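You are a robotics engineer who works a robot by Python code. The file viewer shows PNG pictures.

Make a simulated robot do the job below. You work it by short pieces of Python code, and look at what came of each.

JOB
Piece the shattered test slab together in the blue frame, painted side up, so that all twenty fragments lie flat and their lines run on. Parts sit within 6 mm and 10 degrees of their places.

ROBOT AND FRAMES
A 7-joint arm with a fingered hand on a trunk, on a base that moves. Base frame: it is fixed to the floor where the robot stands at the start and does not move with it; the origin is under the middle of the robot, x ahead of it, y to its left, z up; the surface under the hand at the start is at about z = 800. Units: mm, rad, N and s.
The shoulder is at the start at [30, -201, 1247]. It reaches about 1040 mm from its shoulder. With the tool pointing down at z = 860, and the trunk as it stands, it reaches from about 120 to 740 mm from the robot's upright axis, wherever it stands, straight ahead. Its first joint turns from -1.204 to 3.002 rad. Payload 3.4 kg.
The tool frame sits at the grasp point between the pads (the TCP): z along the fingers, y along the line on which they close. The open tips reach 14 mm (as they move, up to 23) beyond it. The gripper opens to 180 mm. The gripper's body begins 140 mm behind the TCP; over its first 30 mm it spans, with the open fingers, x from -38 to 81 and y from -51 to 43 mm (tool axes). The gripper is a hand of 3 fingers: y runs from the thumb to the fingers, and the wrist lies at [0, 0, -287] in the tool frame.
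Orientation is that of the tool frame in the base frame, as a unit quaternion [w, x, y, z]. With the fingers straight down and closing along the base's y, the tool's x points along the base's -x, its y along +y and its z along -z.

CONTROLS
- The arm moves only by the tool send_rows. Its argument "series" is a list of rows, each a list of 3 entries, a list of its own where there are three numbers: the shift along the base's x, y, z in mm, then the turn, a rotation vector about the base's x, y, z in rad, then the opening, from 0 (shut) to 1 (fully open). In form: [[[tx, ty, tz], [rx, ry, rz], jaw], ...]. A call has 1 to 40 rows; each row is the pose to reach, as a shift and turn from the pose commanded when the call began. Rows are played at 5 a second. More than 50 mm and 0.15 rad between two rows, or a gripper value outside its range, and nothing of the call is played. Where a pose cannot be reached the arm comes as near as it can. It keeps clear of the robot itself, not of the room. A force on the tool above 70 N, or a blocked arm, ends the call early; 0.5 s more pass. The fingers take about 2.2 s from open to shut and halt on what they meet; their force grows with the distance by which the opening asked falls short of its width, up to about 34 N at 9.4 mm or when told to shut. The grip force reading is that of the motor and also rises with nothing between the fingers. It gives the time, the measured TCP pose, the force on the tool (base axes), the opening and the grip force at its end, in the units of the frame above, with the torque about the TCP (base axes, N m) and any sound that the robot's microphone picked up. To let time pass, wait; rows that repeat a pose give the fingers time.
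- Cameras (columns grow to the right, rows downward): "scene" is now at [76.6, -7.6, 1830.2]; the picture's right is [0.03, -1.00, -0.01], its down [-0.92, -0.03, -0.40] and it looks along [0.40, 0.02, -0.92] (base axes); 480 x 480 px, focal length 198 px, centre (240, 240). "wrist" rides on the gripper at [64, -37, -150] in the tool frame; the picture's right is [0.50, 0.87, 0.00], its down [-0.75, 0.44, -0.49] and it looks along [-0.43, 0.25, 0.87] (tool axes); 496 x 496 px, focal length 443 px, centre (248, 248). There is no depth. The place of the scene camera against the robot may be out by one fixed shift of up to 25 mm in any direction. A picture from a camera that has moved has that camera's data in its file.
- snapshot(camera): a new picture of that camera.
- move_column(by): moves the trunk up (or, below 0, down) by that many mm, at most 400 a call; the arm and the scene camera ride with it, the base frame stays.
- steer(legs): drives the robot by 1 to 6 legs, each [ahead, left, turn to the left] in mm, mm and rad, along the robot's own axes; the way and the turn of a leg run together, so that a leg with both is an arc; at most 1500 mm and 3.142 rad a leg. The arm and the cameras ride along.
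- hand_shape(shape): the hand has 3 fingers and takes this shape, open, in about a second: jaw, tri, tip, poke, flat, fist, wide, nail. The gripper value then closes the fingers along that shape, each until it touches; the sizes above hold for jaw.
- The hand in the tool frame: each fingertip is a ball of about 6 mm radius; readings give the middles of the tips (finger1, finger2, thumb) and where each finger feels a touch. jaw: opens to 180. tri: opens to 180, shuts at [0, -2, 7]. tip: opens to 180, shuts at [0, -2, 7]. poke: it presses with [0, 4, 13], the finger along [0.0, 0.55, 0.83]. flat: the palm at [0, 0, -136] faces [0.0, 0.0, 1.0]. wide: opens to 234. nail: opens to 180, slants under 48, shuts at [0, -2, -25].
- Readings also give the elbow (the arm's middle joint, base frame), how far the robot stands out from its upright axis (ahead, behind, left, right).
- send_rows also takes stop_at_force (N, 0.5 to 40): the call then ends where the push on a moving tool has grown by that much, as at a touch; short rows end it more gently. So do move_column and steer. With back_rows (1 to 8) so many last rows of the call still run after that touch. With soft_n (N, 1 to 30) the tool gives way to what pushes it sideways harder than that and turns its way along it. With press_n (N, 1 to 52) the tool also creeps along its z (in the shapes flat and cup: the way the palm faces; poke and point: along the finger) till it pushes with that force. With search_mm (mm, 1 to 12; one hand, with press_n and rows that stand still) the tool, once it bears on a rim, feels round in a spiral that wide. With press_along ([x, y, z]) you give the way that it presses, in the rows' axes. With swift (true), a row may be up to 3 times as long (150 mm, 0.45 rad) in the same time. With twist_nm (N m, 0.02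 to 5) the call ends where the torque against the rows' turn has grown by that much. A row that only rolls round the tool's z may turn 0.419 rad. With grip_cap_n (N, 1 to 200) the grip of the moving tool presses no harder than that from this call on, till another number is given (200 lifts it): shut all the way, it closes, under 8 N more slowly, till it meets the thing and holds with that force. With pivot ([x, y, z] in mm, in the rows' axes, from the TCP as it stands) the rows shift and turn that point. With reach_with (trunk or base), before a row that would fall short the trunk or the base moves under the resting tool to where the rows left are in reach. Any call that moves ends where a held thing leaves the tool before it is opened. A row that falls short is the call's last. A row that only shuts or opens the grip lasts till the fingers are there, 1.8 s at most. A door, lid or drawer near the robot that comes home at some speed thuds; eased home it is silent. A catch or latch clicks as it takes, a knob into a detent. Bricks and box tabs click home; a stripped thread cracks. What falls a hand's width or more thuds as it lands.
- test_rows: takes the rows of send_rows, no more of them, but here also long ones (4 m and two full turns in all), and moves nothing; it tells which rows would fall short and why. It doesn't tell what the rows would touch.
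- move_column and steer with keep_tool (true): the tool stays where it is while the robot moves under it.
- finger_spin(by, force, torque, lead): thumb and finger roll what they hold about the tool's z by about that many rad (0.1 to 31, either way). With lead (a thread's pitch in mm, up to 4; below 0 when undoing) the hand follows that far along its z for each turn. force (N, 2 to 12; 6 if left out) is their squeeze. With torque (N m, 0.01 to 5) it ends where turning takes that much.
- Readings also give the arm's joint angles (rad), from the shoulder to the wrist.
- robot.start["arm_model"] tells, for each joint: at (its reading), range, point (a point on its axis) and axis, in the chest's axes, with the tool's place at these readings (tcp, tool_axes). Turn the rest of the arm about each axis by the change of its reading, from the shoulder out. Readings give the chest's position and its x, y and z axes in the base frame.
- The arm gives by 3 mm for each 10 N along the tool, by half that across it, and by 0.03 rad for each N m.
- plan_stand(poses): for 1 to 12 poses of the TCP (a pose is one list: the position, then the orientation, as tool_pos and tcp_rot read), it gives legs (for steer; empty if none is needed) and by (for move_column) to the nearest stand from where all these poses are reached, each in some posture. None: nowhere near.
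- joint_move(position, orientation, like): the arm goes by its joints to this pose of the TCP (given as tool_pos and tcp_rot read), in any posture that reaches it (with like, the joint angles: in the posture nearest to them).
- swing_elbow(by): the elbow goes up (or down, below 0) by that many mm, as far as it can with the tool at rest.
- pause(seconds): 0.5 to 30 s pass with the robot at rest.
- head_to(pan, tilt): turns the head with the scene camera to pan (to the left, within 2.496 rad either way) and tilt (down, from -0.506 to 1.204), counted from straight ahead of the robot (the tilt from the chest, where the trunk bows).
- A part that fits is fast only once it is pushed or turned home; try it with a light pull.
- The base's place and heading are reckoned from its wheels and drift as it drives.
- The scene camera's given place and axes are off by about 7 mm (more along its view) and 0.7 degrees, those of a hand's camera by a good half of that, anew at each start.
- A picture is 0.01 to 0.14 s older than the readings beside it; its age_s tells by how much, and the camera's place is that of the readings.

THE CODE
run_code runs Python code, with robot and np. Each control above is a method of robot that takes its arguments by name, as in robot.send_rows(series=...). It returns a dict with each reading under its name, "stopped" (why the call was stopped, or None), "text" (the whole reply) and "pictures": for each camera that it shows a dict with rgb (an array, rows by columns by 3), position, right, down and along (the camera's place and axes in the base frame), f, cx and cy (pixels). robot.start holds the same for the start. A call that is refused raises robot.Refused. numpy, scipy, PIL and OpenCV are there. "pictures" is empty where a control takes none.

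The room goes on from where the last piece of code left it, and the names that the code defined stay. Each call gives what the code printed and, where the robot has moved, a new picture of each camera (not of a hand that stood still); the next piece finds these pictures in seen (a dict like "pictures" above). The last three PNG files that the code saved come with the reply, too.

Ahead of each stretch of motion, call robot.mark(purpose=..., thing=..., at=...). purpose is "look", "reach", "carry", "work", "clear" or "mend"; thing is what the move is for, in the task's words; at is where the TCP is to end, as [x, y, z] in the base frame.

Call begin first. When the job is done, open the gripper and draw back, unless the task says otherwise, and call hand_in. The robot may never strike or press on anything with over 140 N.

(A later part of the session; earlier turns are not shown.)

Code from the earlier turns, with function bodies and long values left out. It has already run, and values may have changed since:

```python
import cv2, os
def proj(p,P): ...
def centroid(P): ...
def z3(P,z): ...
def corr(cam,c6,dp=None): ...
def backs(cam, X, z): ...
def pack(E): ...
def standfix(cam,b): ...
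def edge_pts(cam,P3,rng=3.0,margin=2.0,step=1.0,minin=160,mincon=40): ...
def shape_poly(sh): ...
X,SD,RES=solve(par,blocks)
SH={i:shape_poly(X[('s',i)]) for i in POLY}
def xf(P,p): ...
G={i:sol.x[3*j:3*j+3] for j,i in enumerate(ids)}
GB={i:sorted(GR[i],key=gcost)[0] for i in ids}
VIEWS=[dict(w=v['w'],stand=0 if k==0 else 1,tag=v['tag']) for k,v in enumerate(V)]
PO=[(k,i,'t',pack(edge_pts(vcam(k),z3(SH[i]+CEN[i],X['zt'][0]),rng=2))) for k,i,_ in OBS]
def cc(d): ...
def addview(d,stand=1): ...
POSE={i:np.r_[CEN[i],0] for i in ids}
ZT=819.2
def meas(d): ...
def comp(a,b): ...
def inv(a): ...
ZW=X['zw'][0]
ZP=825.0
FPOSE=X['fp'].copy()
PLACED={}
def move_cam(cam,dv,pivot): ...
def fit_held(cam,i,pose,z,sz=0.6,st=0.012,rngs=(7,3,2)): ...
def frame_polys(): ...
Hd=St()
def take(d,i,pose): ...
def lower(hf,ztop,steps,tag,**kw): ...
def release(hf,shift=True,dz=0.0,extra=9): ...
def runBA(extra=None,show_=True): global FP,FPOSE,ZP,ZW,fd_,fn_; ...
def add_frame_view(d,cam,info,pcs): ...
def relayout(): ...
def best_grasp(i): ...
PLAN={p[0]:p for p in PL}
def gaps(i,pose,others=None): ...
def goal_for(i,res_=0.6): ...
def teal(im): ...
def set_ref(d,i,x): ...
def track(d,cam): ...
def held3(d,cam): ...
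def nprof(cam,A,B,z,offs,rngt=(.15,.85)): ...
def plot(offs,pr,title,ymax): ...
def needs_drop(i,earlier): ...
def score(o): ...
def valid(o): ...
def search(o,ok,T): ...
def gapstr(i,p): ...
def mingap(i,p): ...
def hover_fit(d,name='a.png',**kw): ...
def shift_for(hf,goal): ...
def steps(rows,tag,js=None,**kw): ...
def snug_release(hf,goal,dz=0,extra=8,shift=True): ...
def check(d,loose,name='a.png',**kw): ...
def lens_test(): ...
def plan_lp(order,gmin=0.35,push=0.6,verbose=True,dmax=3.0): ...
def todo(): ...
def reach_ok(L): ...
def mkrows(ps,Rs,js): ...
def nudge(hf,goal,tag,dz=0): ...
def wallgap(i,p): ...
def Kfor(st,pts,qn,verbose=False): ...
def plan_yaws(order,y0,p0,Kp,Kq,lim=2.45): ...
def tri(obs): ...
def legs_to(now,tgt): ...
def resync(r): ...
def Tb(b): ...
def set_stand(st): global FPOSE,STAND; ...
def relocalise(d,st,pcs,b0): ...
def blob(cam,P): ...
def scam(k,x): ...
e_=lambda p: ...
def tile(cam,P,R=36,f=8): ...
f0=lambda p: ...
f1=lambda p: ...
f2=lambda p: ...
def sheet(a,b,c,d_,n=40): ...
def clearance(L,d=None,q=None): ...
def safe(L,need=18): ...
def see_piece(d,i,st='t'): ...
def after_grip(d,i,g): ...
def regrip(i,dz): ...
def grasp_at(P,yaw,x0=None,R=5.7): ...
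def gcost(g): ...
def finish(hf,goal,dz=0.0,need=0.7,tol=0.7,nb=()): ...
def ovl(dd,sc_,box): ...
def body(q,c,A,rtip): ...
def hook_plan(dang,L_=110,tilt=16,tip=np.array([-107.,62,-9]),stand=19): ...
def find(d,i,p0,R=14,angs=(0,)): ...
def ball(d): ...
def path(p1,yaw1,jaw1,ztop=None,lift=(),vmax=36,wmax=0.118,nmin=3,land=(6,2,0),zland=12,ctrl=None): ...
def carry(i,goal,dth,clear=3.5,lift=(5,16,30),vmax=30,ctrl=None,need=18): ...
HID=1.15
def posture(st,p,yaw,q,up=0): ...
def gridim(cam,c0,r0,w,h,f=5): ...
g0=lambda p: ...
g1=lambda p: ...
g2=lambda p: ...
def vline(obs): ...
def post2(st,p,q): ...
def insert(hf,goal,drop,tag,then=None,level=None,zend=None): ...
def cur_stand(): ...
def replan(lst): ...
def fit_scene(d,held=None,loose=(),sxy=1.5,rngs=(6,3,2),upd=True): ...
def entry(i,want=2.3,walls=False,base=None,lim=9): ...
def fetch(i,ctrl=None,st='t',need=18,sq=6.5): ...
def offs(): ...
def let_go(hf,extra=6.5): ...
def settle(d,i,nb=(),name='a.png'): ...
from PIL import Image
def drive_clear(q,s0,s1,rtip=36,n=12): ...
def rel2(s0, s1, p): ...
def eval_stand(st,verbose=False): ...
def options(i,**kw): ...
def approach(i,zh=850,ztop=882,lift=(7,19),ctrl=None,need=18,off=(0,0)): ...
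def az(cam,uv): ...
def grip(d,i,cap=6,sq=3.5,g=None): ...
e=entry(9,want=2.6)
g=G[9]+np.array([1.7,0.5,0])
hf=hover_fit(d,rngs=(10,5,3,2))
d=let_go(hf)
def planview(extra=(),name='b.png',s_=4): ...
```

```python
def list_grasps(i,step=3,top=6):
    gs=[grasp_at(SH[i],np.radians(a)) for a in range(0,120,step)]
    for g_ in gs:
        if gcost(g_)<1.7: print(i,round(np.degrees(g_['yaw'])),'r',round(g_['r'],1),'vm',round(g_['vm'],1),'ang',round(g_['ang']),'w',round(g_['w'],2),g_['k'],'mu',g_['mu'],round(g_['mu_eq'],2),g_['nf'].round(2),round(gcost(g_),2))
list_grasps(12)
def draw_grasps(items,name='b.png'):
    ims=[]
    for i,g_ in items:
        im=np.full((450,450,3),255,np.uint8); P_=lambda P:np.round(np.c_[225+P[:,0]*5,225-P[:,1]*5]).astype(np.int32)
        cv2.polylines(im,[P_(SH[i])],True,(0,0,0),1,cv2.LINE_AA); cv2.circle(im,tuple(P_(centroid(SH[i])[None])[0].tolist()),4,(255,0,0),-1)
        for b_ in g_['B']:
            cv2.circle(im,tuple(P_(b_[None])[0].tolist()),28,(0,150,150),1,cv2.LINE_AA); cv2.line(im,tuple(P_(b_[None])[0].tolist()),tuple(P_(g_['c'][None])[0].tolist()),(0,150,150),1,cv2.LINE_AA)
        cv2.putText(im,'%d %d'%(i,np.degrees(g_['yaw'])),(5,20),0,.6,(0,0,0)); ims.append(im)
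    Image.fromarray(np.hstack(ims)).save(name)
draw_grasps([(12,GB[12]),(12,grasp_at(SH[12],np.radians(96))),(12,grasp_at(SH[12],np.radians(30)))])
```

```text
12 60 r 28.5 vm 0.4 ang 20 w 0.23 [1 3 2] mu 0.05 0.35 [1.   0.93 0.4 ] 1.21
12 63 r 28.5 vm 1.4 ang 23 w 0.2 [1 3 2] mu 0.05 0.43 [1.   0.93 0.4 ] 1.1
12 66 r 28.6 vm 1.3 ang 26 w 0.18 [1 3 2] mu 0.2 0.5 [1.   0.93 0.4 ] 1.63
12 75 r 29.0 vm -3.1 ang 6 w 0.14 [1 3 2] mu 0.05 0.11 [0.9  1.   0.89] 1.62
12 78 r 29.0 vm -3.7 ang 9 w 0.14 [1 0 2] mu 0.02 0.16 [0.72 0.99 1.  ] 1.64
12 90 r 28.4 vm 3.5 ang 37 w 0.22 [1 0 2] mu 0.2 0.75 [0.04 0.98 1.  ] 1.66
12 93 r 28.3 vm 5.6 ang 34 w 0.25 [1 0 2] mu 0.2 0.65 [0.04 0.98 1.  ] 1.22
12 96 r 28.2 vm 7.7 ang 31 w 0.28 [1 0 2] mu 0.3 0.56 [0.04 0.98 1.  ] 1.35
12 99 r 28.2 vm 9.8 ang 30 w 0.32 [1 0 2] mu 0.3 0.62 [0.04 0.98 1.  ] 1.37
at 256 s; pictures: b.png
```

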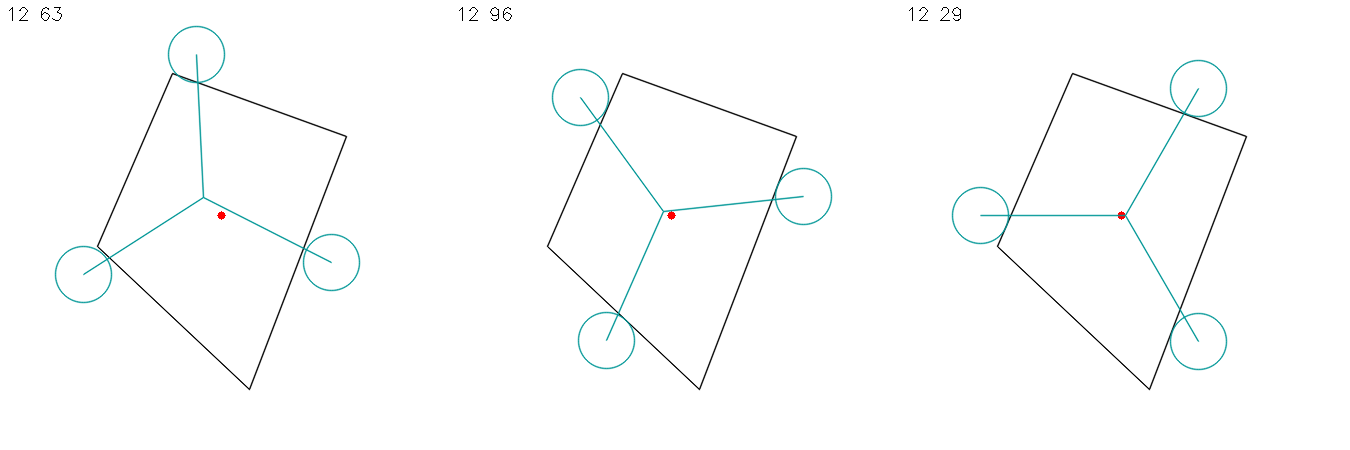

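```python
PLAN[12]=(12,1,3.19,-2.82); d=fetch(12)
```

```text
clearance {'post': (45, 'forearm', 14), 'counter': (79, 'finger', 17)} q [ 1.16  1.29 -1.27  0.65 -1.54  1.4  -2.17] [ 386. -210. 1198.]
pre 12 None q [1.093, 1.323, -1.175, 0.724, -1.574, 1.4, -2.122] elbow [373.9, -214.1, 1200.2] meas-cmd [ 0.2  1.9 -0.8]
seen 12 0.78 [0.076 0.787 0.003] [ 0.   0.2 -0.   0.2  0.6 -0.  -0.   0.2]
gap, margin [1.8908 2.0921] rms 0.257
  v [-0.038 -0.336 -0.249 -0.001 -0.    -0.   ] res 0.11
grip: gap 44.9 want 45.0 gf 8.7 touch [[19.9, 12.5, 7.4], [-20.6, 10.4, 6.5], [-1.2, -23.0, 6.6]] F [-0.02, -0.14, 0.05] meas-cmd [ 0.9  0.6 -1.2]
  moved [-0.607 -1.661  0.009] tilt [0.009 0.002] h vis 2.04 h read 2.86 res 0.2
at 263 s; pictures: scene, wrist, b.png
```

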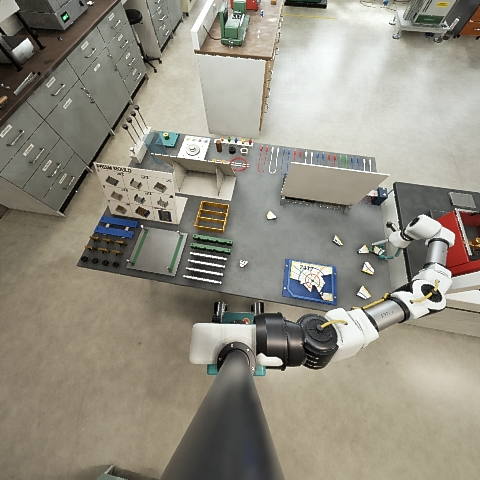

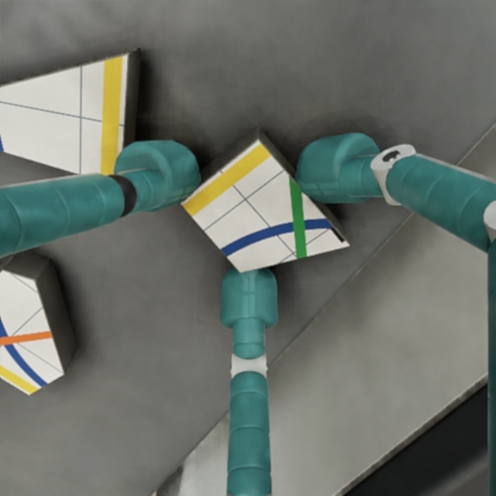

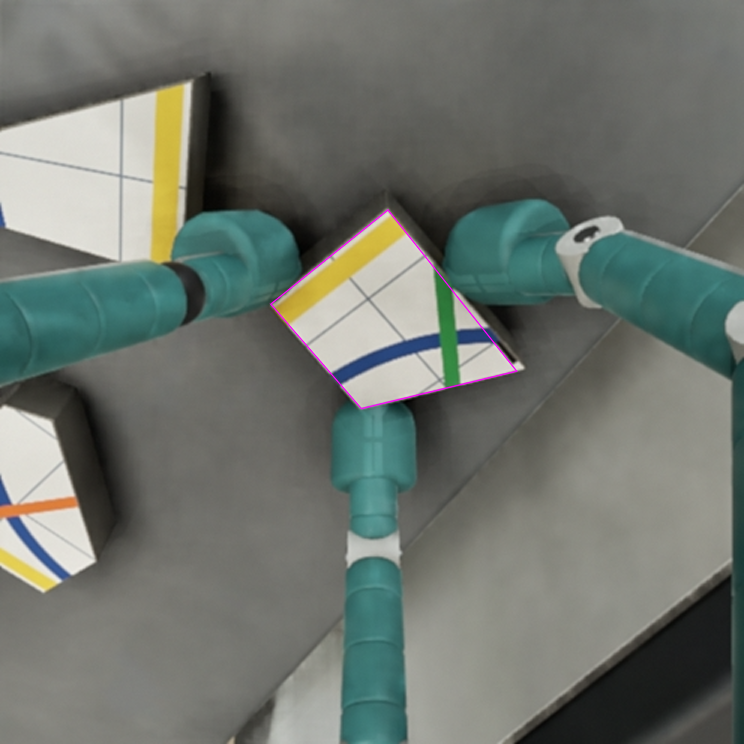

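```python
x,res=fit_held(cc(d),12,POSE[12],ZT,sz=1.0,st=0.004,rngs=(3,2))
def zoom(d,cam,polys,box,f=7,name='a.png'):
    r0,c0,h,w_=box; im=cv2.resize(d['w']['rgb'][r0:r0+h,c0:c0+w_],None,fx=f,fy=f,interpolation=cv2.INTER_CUBIC)
    for P,col in polys:
        uv=(np.array([proj(cam,p_) for p_ in P])-[c0,r0])*f-0.5
        cv2.polylines(im,[np.round(uv*16).astype(np.int32)],True,col,1,cv2.LINE_AA,4)
    Image.fromarray(im).save(name)
zoom(d,cc(d),[(z3(xf(SH[12],x[:3]),x[3]),(255,0,255))],(125,175,155,185),f=6); print(SH[12],res.round(2))
```

```text
[[-10.62    30.4447]
 [-25.5429  -4.0566]
 [  5.0915 -32.9426]
 [ 24.0797  17.8714]] [ 0.09  0.2  -0.07 -0.12  0.05  0.19 -0.13 -0.01]
at 263 s; pictures: a.png
```

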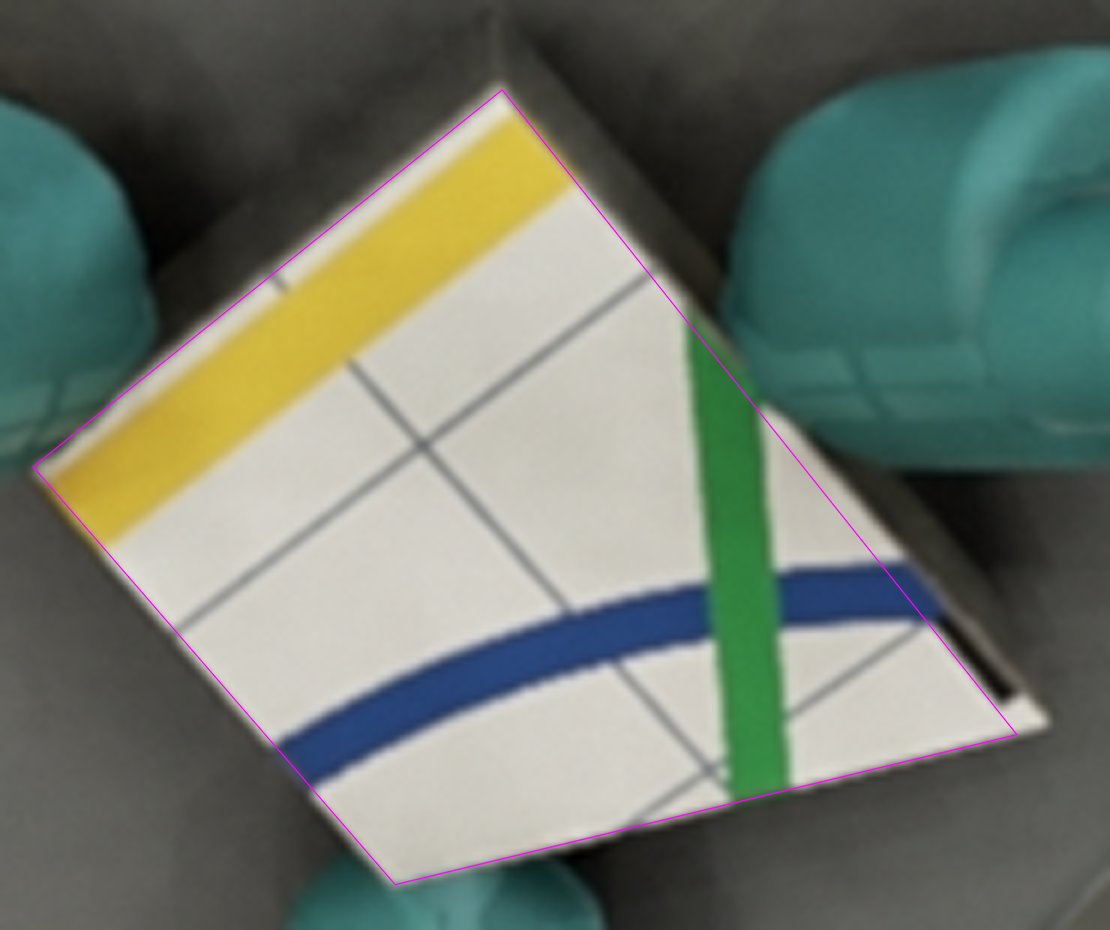

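```python
_edge_pts=edge_pts
BADSEG={}   # (piece, edge): share of the edge to leave out
def edge_pts(cam,P3,*a,**k):
    E=_edge_pts(cam,P3,*a,**k); P2=np.asarray(P3)[:,:2]; ln=np.linalg.norm(np.roll(P2,-1,0)-P2,axis=1)
    for (i,ke),(t0,t1) in BADSEG.items():
        if len(SH[i])==len(P2) and np.abs(np.linalg.norm(np.roll(SH[i],-1,0)-SH[i],axis=1)-ln).max()<0.3 and len(E[ke]):
            A_,B_=proj(cam,P3[ke]),proj(cam,P3[(ke+1)%len(P2)]); t=((E[ke]-A_)@(B_-A_))/((B_-A_)@(B_-A_)); E[ke]=E[ke][(t<t0)|(t>t1)]
    return E
BADSEG[(12,2)]=(0.0,0.32)
cw=cc(d); B_=backs(cw,np.array([[175+1050/6,125+720/6],[175+500/6,125+90/6]]),x[3])[0]; Bl=xf(B_[:,:2],inv(x[:3])); print(Bl)
t_=Bl[1]-Bl[0]; n_=np.array([t_[1],-t_[0]])/np.linalg.norm(t_); X[('s',12)][2]=np.arctan2(n_[1],n_[0]); X[('s',12)][6]=n_@Bl[0]; SH[12]=shape_poly(X[('s',12)]); print(X[('s',12)],SH[12])
for m_,(k,i,st,pk) in enumerate(PO):
    if i==12:
        cam=standfix(corr(VIEWS[k]['w'],X['c'],X[('v',k)]),X['b%d'%VIEWS[k]['stand']])
        pk2=pack(edge_pts(cam,z3(xf(SH[12],X[('p',12,'t')]),ZT),rng=2)); PO[m_]=(k,i,st,pk2); print(k,pk2[1],pk2[2].round(1))
k=addview(d,5); pk2=pack(edge_pts(cw,z3(xf(SH[12],x[:3]),x[3]),rng=2)); PO.append((k,12,'tg',pk2)); X[('p',12,'tg')]=comp(Tb(X['b5']),x[:3])
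Gold={i:G[i].copy() for i in G}; runBA(show_=False); relayout(); Hd.holding=12; set_stand(5); Hd.holding=None
print(SH[12],{i:(G[i]-Gold[i]).round(2).tolist() for i in G})
d=after_grip(d,12,GB[12]); x,res=fit_held(cc(d),12,POSE[12],ZT,sz=1.0,st=0.004,rngs=(3,2))
zoom(d,cc(d),[(z3(xf(SH[12],x[:3]),x[3]),(255,0,255))],(125,175,155,185),f=6); planview(); offs()
```

```text
[[  7.0625 -34.1239]
 [ 24.0105  17.9736]]
[ 2.7334 -2.3268 -0.3145  1.2232 21.8334 20.4749 17.2725 25.0057] [[-10.62    30.4447]
 [-25.5429  -4.0566]
 [  6.8939 -34.6422]
 [ 23.9881  17.9046]]
0 [0 0 1 1 2 2 3 3] [8.1 8.1 8.1 8.1 7.5 7.5 7.8 7.8]
25 [0 0 1 1 2 2 3 3] [8.6 8.6 8.8 8.8 8.8 8.8 8.4 8.4]
31 [0 0 1 1 2 2 3 3] [10.  10.  10.1 10.1  9.6  9.6 10.3 10.3]
gap, margin [1.8928 2.0746] rms 0.199
[[-10.7175  30.5295]
 [-25.6016  -4.0347]
 [  6.7248 -34.3271]
 [ 23.8277  18.0044]] {1: [-0.1, -0.03, 0.0], 2: [-0.0, -0.05, -0.0], 3: [0.04, -0.04, -0.0], 4: [0.01, 0.03, -0.0], 5: [0.02, -0.01, -0.0], 6: [0.05, 0.02, 0.0], 7: [-0.01, 0.04, -0.0], 8: [-0.03, 0.04, 0.0], 9: [0.05, -0.02, -0.0], 10: [0.05, -0.06, 0.0], 11: [0.0, 0.05, -0.0], 12: [-0.03, 0.04, -0.0], 13: [0.01, -0.05, -0.0], 14: [-0.01, -0.01, -0.0], 15: [-0.03, -0.05, -0.0], 16: [0.02, 0.02, -0.0], 17: [-0.0, 0.02, -0.0], 18: [0.03, 0.02, -0.0], 19: [0.02, -0.06, -0.0], 20: [-0.02, 0.03, -0.0]}
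grip: gap 44.9 want 45.0 gf 8.7 touch [[19.9, 12.5, 7.4], [-20.6, 10.4, 6.5], [-1.2, -23.0, 6.6]] F [-0.02, -0.14, 0.05] meas-cmd [ 0.9  0.6 -1.2]
  moved [-0.065 -0.113 -0.002] tilt [0.006 0.002] h vis 2.29 h read 2.86 res 0.1
{20: (0.9, 0.5, 0.0), 5: (0.8, 0.2, -0.2), 7: (0.6, -0.0, -0.2), 3: (0.1, 1.1, -0.1), 2: (0.9, 1.2, 0.1), 1: (-1.2, -0.8, 0.0), 17: (0.9, 1.1, 0.0), 18: (0.6, 1.3, 0.1), 16: (1.4, 0.3, 0.1), 6: (1.1, 0.7, 0.2), 10: (1.8, 0.7, -0.2), 15: (-1.0, -0.9, 0.8), 9: (1.6, 1.3, -1.4)}
at 263 s; pictures: a.png, b.png
```

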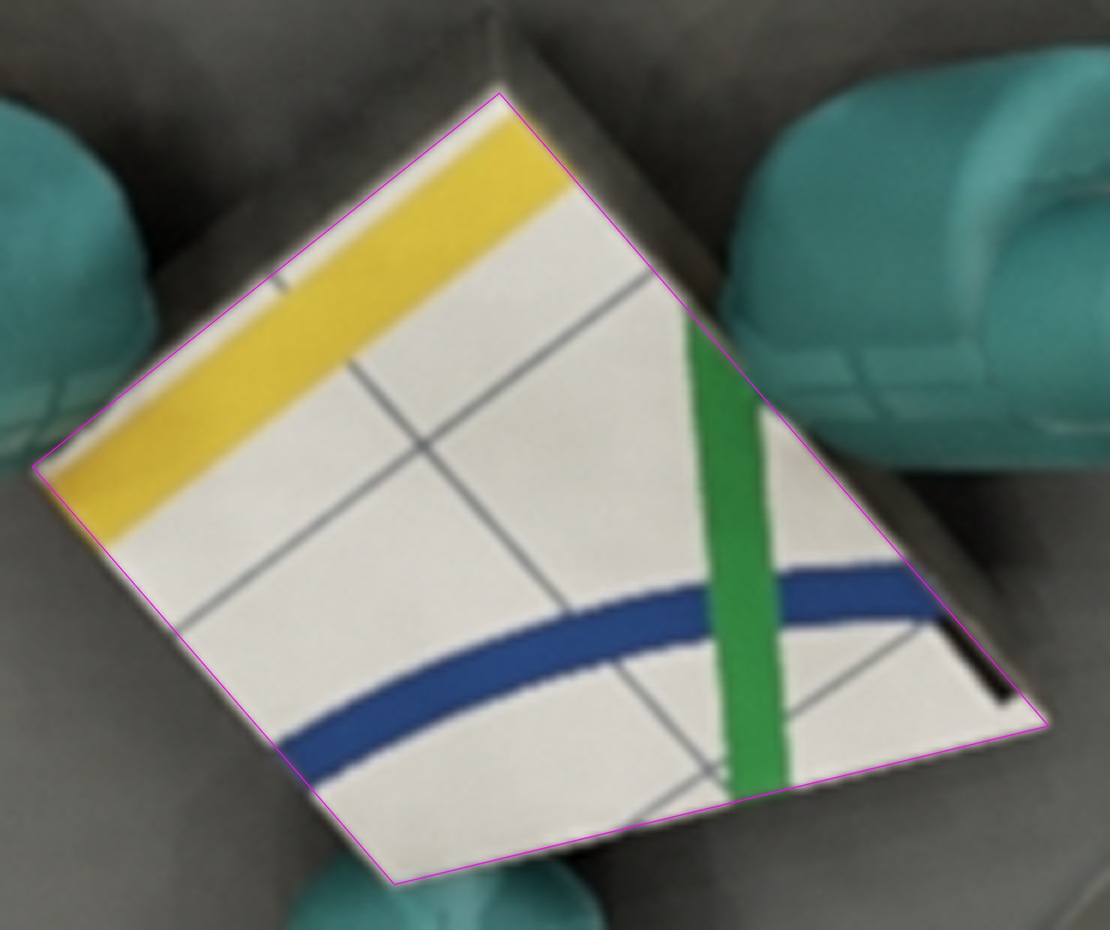

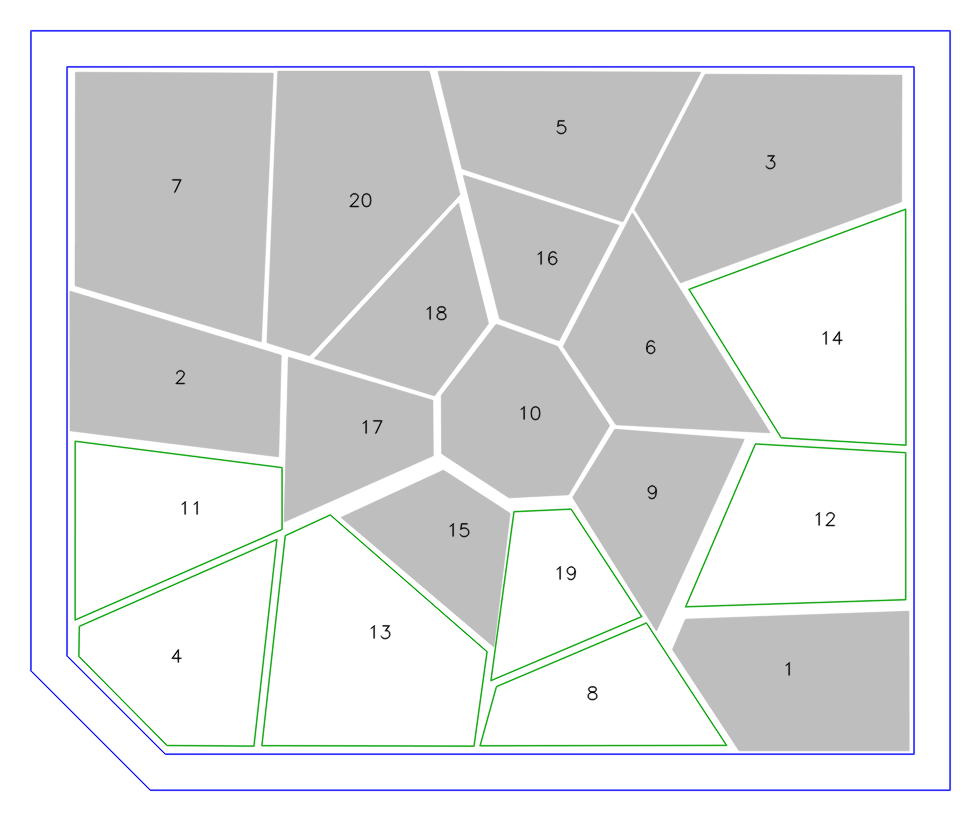

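```python
e=entry(12,want=2.6); print(gapstr(12,G[12]+[-1.3,0.9,0])); d=carry(12,e,-2.82); hf=hover_fit(d)
```

```text
entry 12 (np.float64(0.0), np.float64(0.0)) 1*:2.0/1.9 9*:2.0/3.0 6*:1.8/1.8 w4:0.9/0.9
1*:0.7/0.7 9*:1.7/2.8 6*:3.2/3.2 w4:1.8/1.8
  clearance {'post': (43, 'forearm', 6), 'counter': (78, 'finger', 0)} q [ 0.97  1.89 -1.42  2.15 -1.67  1.08  1.66] [ 193. -248. 1305.]
hov 12 None q [0.972, 1.887, -1.412, 2.164, -1.672, 1.107, 1.676] gf 7.4 gap 45.0
hov12  F [0.1, 0.4, -0.2] dv [ 0.187 -0.462 -0.406  0.002 -0.003 -0.001] nf 6 rms 1.1 tool-cmd [-0.65 -0.59 -1.29]
  top z 845.28 (+20.1) h 2.5 tilt [ 0.008 -0.011] slip [-0.47  0.11 -0.26 -0.01 -0.   -0.01] rms 6.3 | off [ 0.58 -1.9 ] -0.9 | gaps 1*:3.1/2.1 9*:3.6/4.0 6*:1.1/1.1 w4:-0.7/-1.3
at 270 s; pictures: scene, wrist, a.png
```

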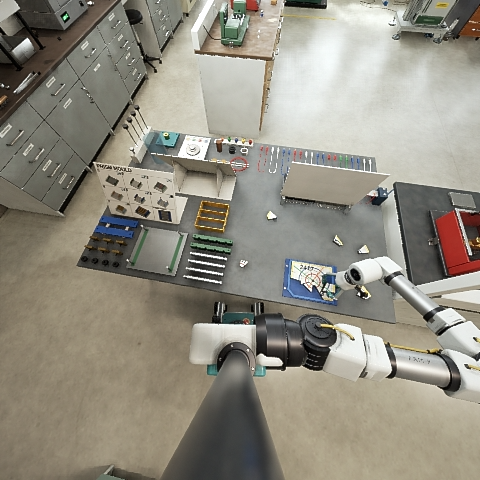

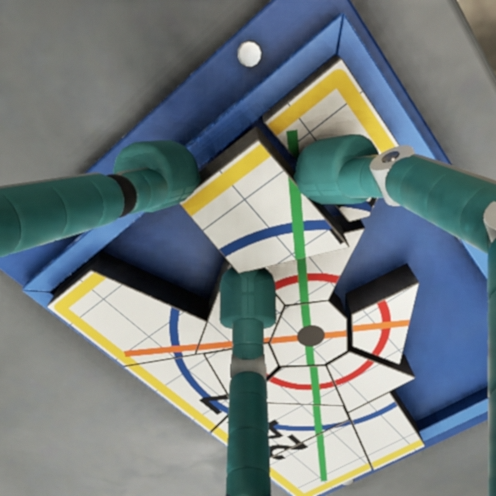

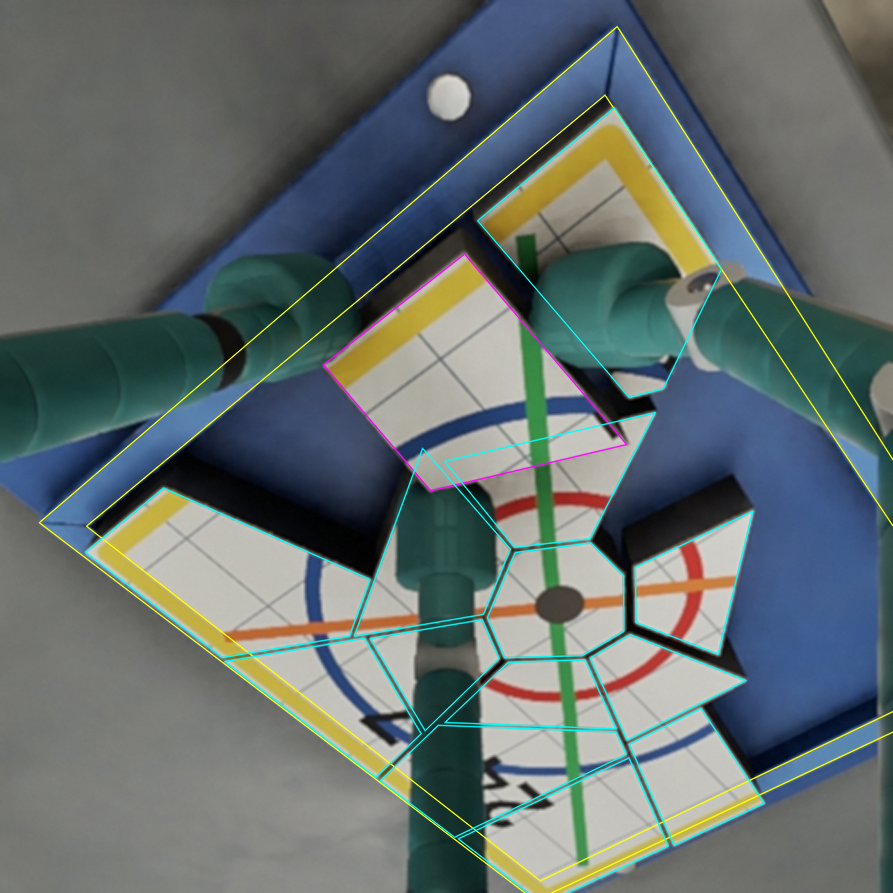

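```python
e=G[12]+np.array([-0.1,-0.8,0]); g=G[12]+np.array([-1.5,1.3,0]); print(gapstr(12,e),'|',gapstr(12,g))
d=insert(hf,e,True,'low12',then=g); hf=hover_fit(d,loose=[1,9],rngs=(10,5,3,2))
```

```text
1*:2.0/1.9 9*:2.6/3.7 6*:2.0/2.0 w4:0.1/0.1 | 1*:0.6/0.5 9*:1.3/2.4 6*:3.5/3.5 w4:2.2/2.2
  insert shift [-0.54  1.2 ] 0.016 [ 0.  -0.3 -1.8 -3.8 -5.8 -8.6] [-1.86  3.36 -8.59  0.02]
low12  F [-0.2, 0.6, -0.4] dv [ 1.221 -0.585  0.357  0.001 -0.002 -0.001] nf 6 rms 1.2 tool-cmd [-0.58 -0.52 -1.34]
  top z 836.59 (+11.4) h 2.6 tilt [ 0.01  -0.013] slip [-0.5   0.09 -0.32 -0.01 -0.   -0.01] rms 7.2 | off [-1.44  1.44] 0.1 | gaps 1*:0.7/0.7 9*:1.0/2.2 6*:3.4/3.4 w4:2.3/2.4
at 272 s; pictures: scene, wrist, a.png
```

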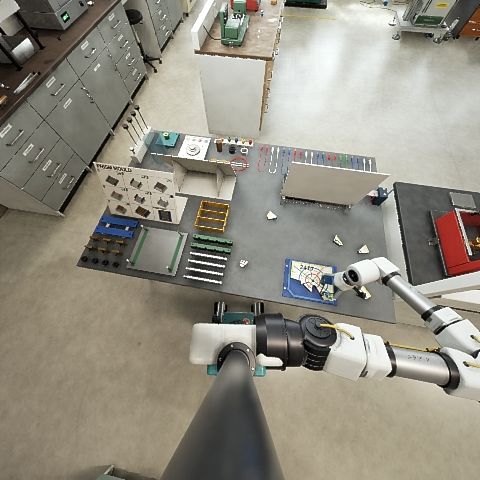

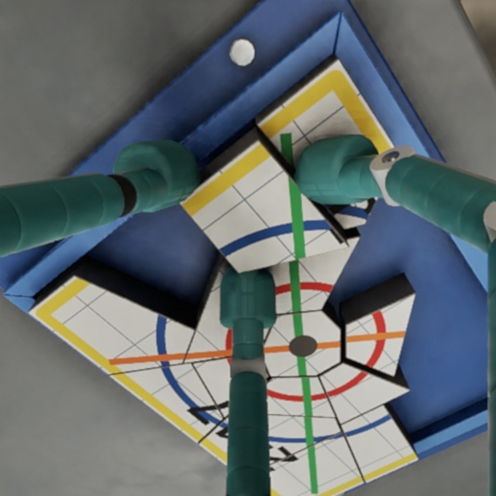

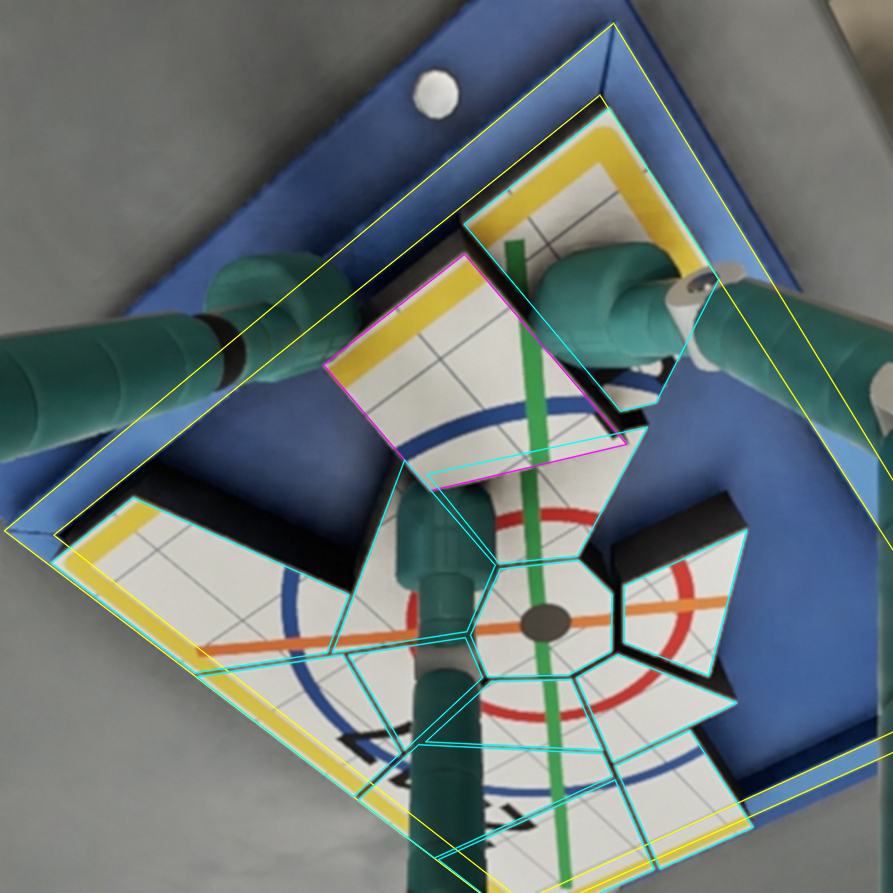

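```python
d=let_go(hf); _=settle(d,12,nb=[1,9]); options(14); list_grasps(14)
```

```text
drop shift [-0.43 -1.65] -0.5
rel12 F [-0.14, 0.01, -0.09] gap 52.7 dv [ 1.187 -0.585  0.478  0.001 -0.002 -0.002] nf 6 {'F': 1.0, 20: 1.0, 5: 0.7, 7: 0.6, 3: 0.7, 2: 0.5, 1: 0.4, 17: 0.5, 18: 1.3, 16: 0.3, 6: 0.2, 10: 0.7, 15: 0.8, 9: 0.5, 12: 1.1} tool-cmd [-0.79 -0.39 -0.9 ]
   12 off [-1.82 -0.22] -0.4 gaps 1*:0.5/0.0 9*:2.9/3.7 6*:3.6/3.5 w4:0.8/0.6 | z -0.65 tilt [0.008 0.007]
   1 off [-1.3  -1.08] 0.0 gaps 12*:0.0/0.5 9*:4.5/4.6 w3:-0.4/-0.4 w4:-0.2/-0.1 | z -0.06 tilt [0.007 0.009]
   9 off [1.59 1.15] -1.4 gaps 10*:0.6/0.2 6*:0.8/-0.2 12*:3.7/2.9 1*:4.6/4.5 | z -0.09 tilt [-0.005  0.005]
{20: (0.9, 0.5, 0.0), 5: (0.8, 0.2, -0.2), 7: (0.6, -0.0, -0.2), 3: (0.2, 0.9, 0.1), 2: (0.9, 1.2, 0.1), 1: (-1.3, -1.1, 0.0), 17: (0.9, 1.1, 0.0), 18: (0.6, 1.3, 0.1), 16: (1.4, 0.3, 0.1), 6: (0.9, 0.6, 0.4), 10: (1.8, 0.6, -0.3), 15: (-1.1, -1.2, 0.9), 9: (1.6, 1.1, -1.4), 12: (-1.8, -0.2, -0.4)}
14 -2 -3.78 41 {'post': (88, 'finger', 40)} j7 2.95 j4 2.12 dth -0.69
14 -1 -1.68 24 {'post': (42, 'block', 20)} j7 2.95 j4 1.71 dth -0.69
14 0 0.41 11 {'post': (40, 'block', 10)} j7 0.96 j4 1.69 dth -0.69
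14 1 2.51 25 {'post': (40, 'block', 24)} j7 -1.13 j4 1.69 dth -0.69
14 9 r 29.2 vm 14.4 ang 28 w 0.3 [0 3 2] mu 0.4 0.63 [0.96 0.54 1.  ] 1.64
14 12 r 28.8 vm 15.1 ang 25 w 0.31 [0 3 2] mu 0.3 0.54 [0.96 0.54 1.  ] 1.23
14 15 r 28.5 vm 13.6 ang 22 w 0.31 [0 3 2] mu 0.3 0.46 [0.96 0.54 1.  ] 1.18
14 18 r 28.3 vm 12.2 ang 19 w 0.32 [0 3 2] mu 0.2 0.39 [0.96 0.54 1.  ] 0.83
14 21 r 28.1 vm 10.8 ang 16 w 0.31 [0 3 2] mu 0.1 0.31 [0.96 0.54 1.  ] 0.49
14 24 r 28.1 vm 9.3 ang 15 w 0.3 [0 3 2] mu 0.02 0.26 [0.96 0.54 1.  ] 0.22
14 27 r 28.1 vm 7.9 ang 18 w 0.28 [0 3 2] mu 0.1 0.33 [0.96 0.54 1.  ] 0.5
14 30 r 28.2 vm 6.5 ang 21 w 0.27 [0 3 2] mu 0.2 0.41 [0.96 0.54 1.  ] 0.84
14 33 r 28.4 vm 5.0 ang 24 w 0.26 [0 3 2] mu 0.2 0.48 [0.96 0.54 1.  ] 1.03
14 36 r 28.7 vm 3.6 ang 27 w 0.25 [0 3 2] mu 0.3 0.56 [0.96 0.54 1.  ] 1.64
at 274 s; pictures: scene, wrist, a.png
```

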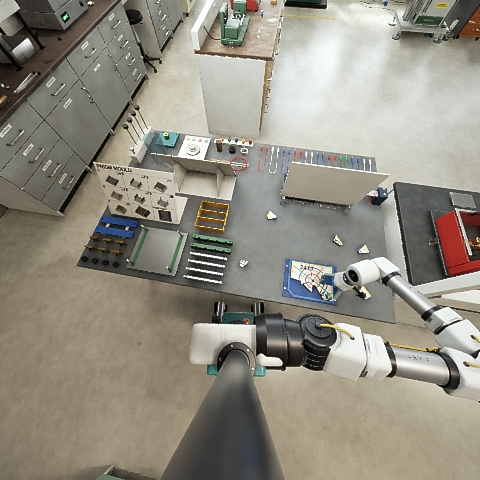

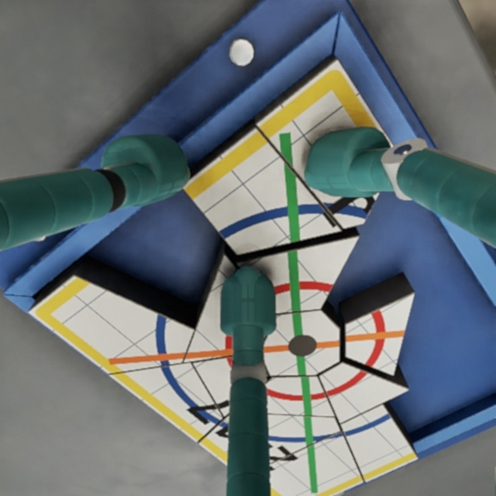

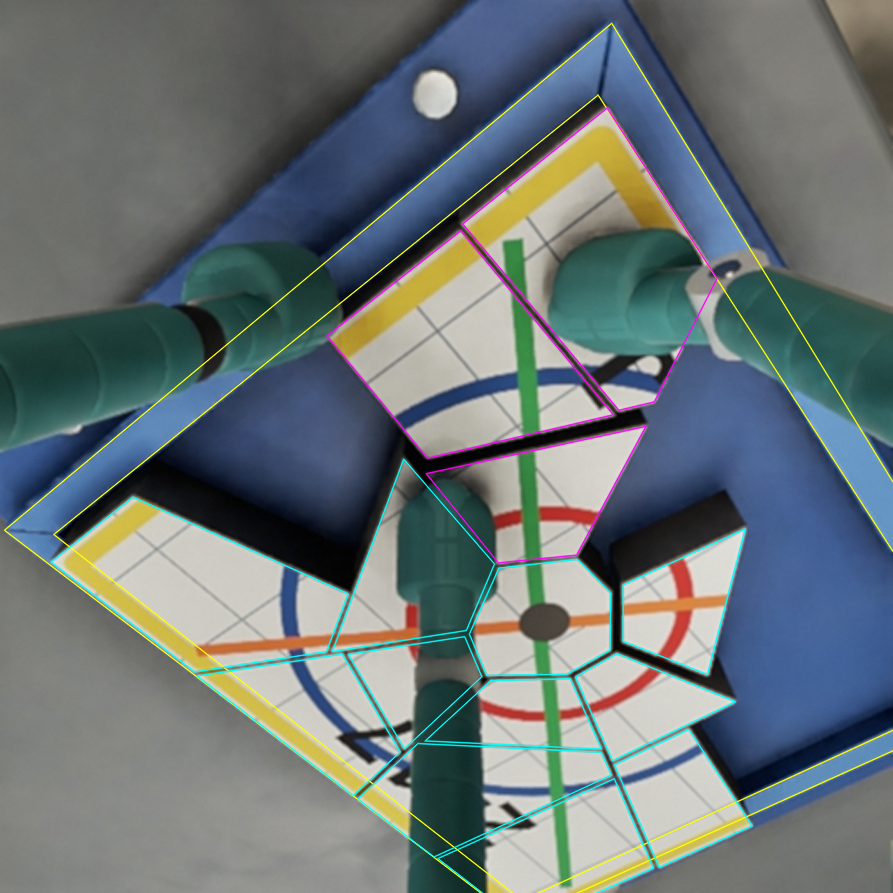

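```python
PLAN[14]=(14,0,0.41,-0.69); d=fetch(14)
def zoomfit(d,i,name='a.png'):
    x,res=fit_held(cc(d),i,POSE[i],ZT,sz=1.0,st=0.004,rngs=(3,2)); P=z3(xf(SH[i],x[:3]),x[3]); uv=proj(cc(d),P); lo=np.maximum(uv.min(0)-12,0).astype(int); hi=(uv.max(0)+12).astype(int)
    zoom(d,cc(d),[(P,(255,0,255))],(lo[1],lo[0],hi[1]-lo[1],hi[0]-lo[0]),f=4,name=name)
zoomfit(d,14,'b.png')
```

```text
clearance {'post': (40, 'block', 8)} q [ 1.01  1.98 -1.55  1.72 -1.4   1.02  0.96] [ 156. -239. 1318.]
pre 14 None q [1.012, 1.997, -1.538, 1.749, -1.414, 1.035, 0.984] elbow [153.6, -235.0, 1319.9] meas-cmd [-1.   0.8 -1.8]
seen 14 0.87 [-0.718  0.725  0.   ] [-0.  -0.   0.  -0.  -0.  -0.1 -0.1 -0. ]
gap, margin [1.9    2.0642] rms 0.202
  v [ 0.267 -0.292  0.07  -0.001 -0.001 -0.   ] res 0.05
grip: gap 43.6 want 44.2 gf 8.3 touch [[20.4, 11.8, 8.5], [-18.3, 10.8, 6.4], [0.4, -22.5, 7.4]] F [-0.08, 0.25, 0.37] meas-cmd [-0.4  0.7 -1.8]
  moved [ 0.184 -0.196 -0.003] tilt [-0.001 -0.002] h vis 3.88 h read 3.09 res 0.1
at 278 s; pictures: scene, wrist, b.png
```

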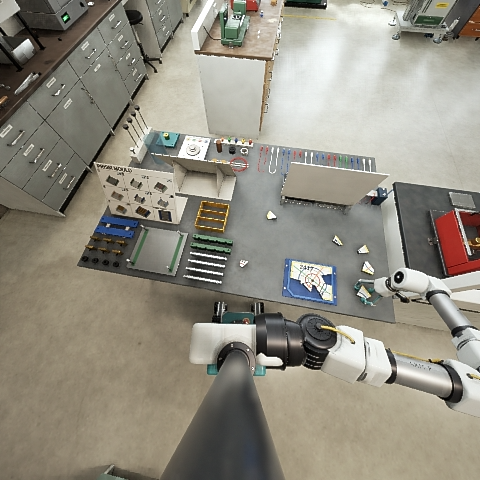

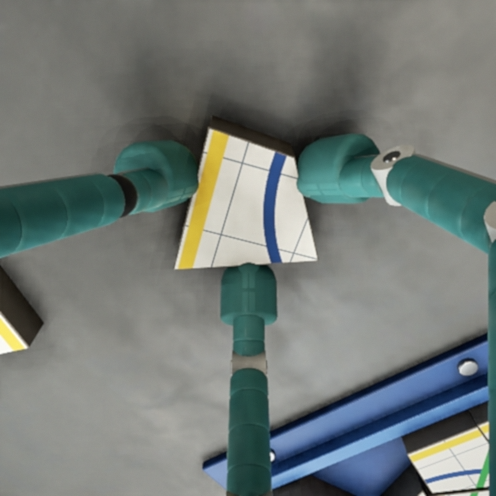

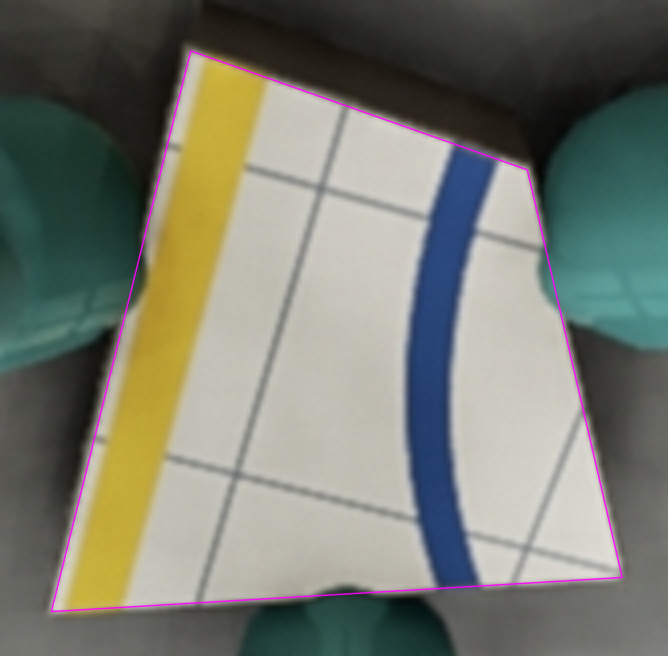

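```python
def snug_goal(i,nb_min=0.1,amax=1.0):
    best_=None
    for dx in np.arange(-3,3.01,.2):
        for dy in np.arange(-3,3.01,.2):
            p=G[i]+np.array([dx,dy,0]); gp=gaps(i,p)
            nb=min([(g_-HID).min() for j,g_ in gp if j in PLACED]); wl=min([(g_-HID).min() for j,g_ in gp if isinstance(j,str)]+[9])
            s_=min(wl,2.5)+3*min(0,nb-nb_min)+0.15*min(nb,1)
            if best_ is None or s_>best_[0]: best_=(s_,p)
    print('snug',(best_[1]-G[i]).round(1),gapstr(i,best_[1])); return best_[1]
g14=snug_goal(14); e=entry(14,want=2.4); d=carry(14,e,-0.69); hf=hover_fit(d)
```

```text
snug [0.8 1.  0. ] 12*:3.2/3.4 3*:0.2/0.1 6*:0.5/0.1 w4:1.8/2.0
entry 14 (np.float64(0.0), np.float64(-3.5)) 12*:2.7/2.9 3*:2.5/2.4 6*:3.8/3.5 w4:-2.7/-2.5
  clearance {'post': (40, 'block', 2)} q [ 1.01  1.78 -1.39  2.04 -1.65  1.16  2.24] [ 223. -251. 1281.]
hov 14 None q [0.963, 1.789, -1.339, 2.054, -1.641, 1.166, 2.248] gf 7.6 gap 43.7
hov14  F [0.1, 0.6, -1.0] dv [-0.603 -0.71  -0.272  0.001 -0.005 -0.001] nf 1 rms 1.2 tool-cmd [-0.59 -0.36 -0.63]
  top z 845.47 (+20.3) h 3.9 tilt [ 0.005 -0.008] slip [ 0.07 -0.37 -0.01  0.    0.01  0.01] rms 5.6 | off [ 0.03 -5.63] 0.4 | gaps 12*:2.9/3.2 3*:3.0/3.3 6*:5.4/5.4 w4:-4.9/-4.5
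at 281 s; pictures: scene, wrist, a.png
```

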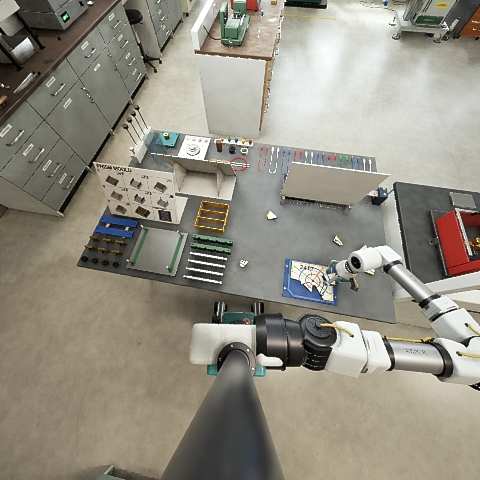

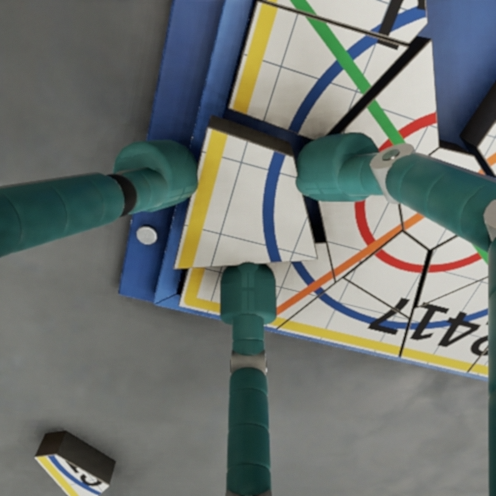

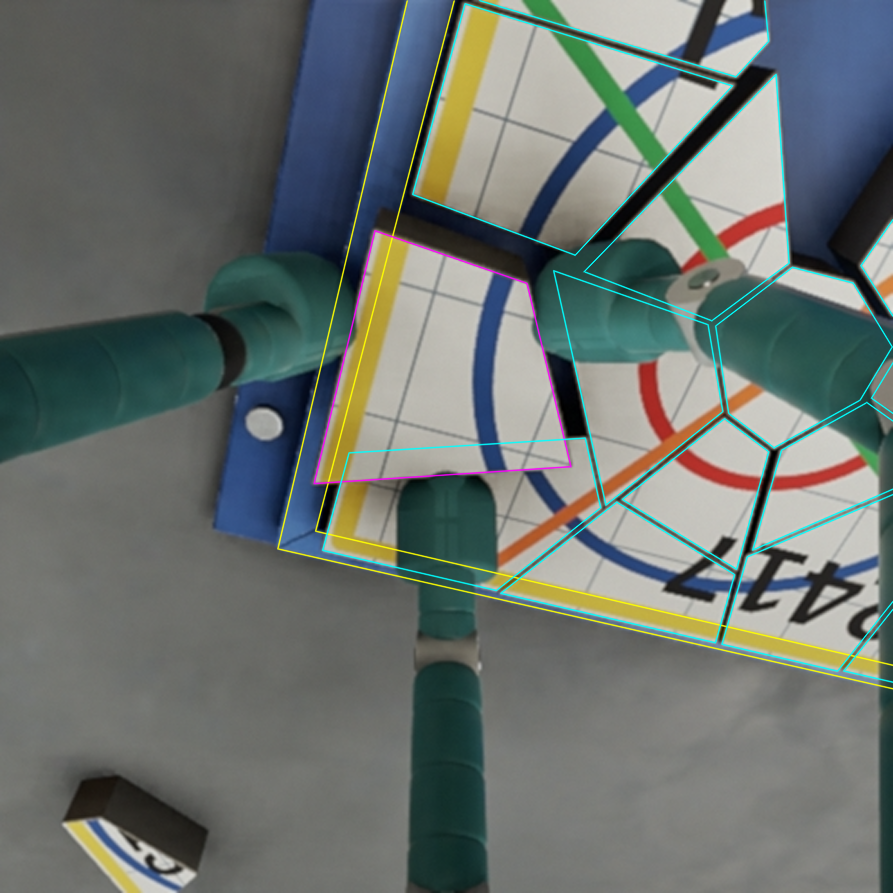

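```python
print(ZW,ZP); d=insert(hf,hf['now'],True,'low14',then=G[14]+np.array([0.6,1.2,0])); hf=hover_fit(d,rngs=(10,5,3,2))
```

```text
814.912633116526 825.214892952323
  insert shift [0. 0.] 0.0 [ -2.   -4.   -6.  -10.2] [  0.86   6.78 -10.15  -0.01]
low14  F [1.5, 0.4, 0.6] dv [-0.908 -0.131 -0.123  0.001 -0.002 -0.002] nf 1 rms 2.2 tool-cmd [-0.79  0.04 -1.2 ]
  top z 834.77 (+9.6) h 3.9 tilt [ 0.003 -0.014] slip [ 0.3  -0.72  0.01  0.01  0.01 -0.  ] rms 6.3 | off [0.37 1.28] -0.6 | gaps 12*:3.0/3.0 3*:0.9/0.1 6*:0.3/-0.5 w4:2.4/1.9
at 283 s; pictures: scene, wrist, a.png
```

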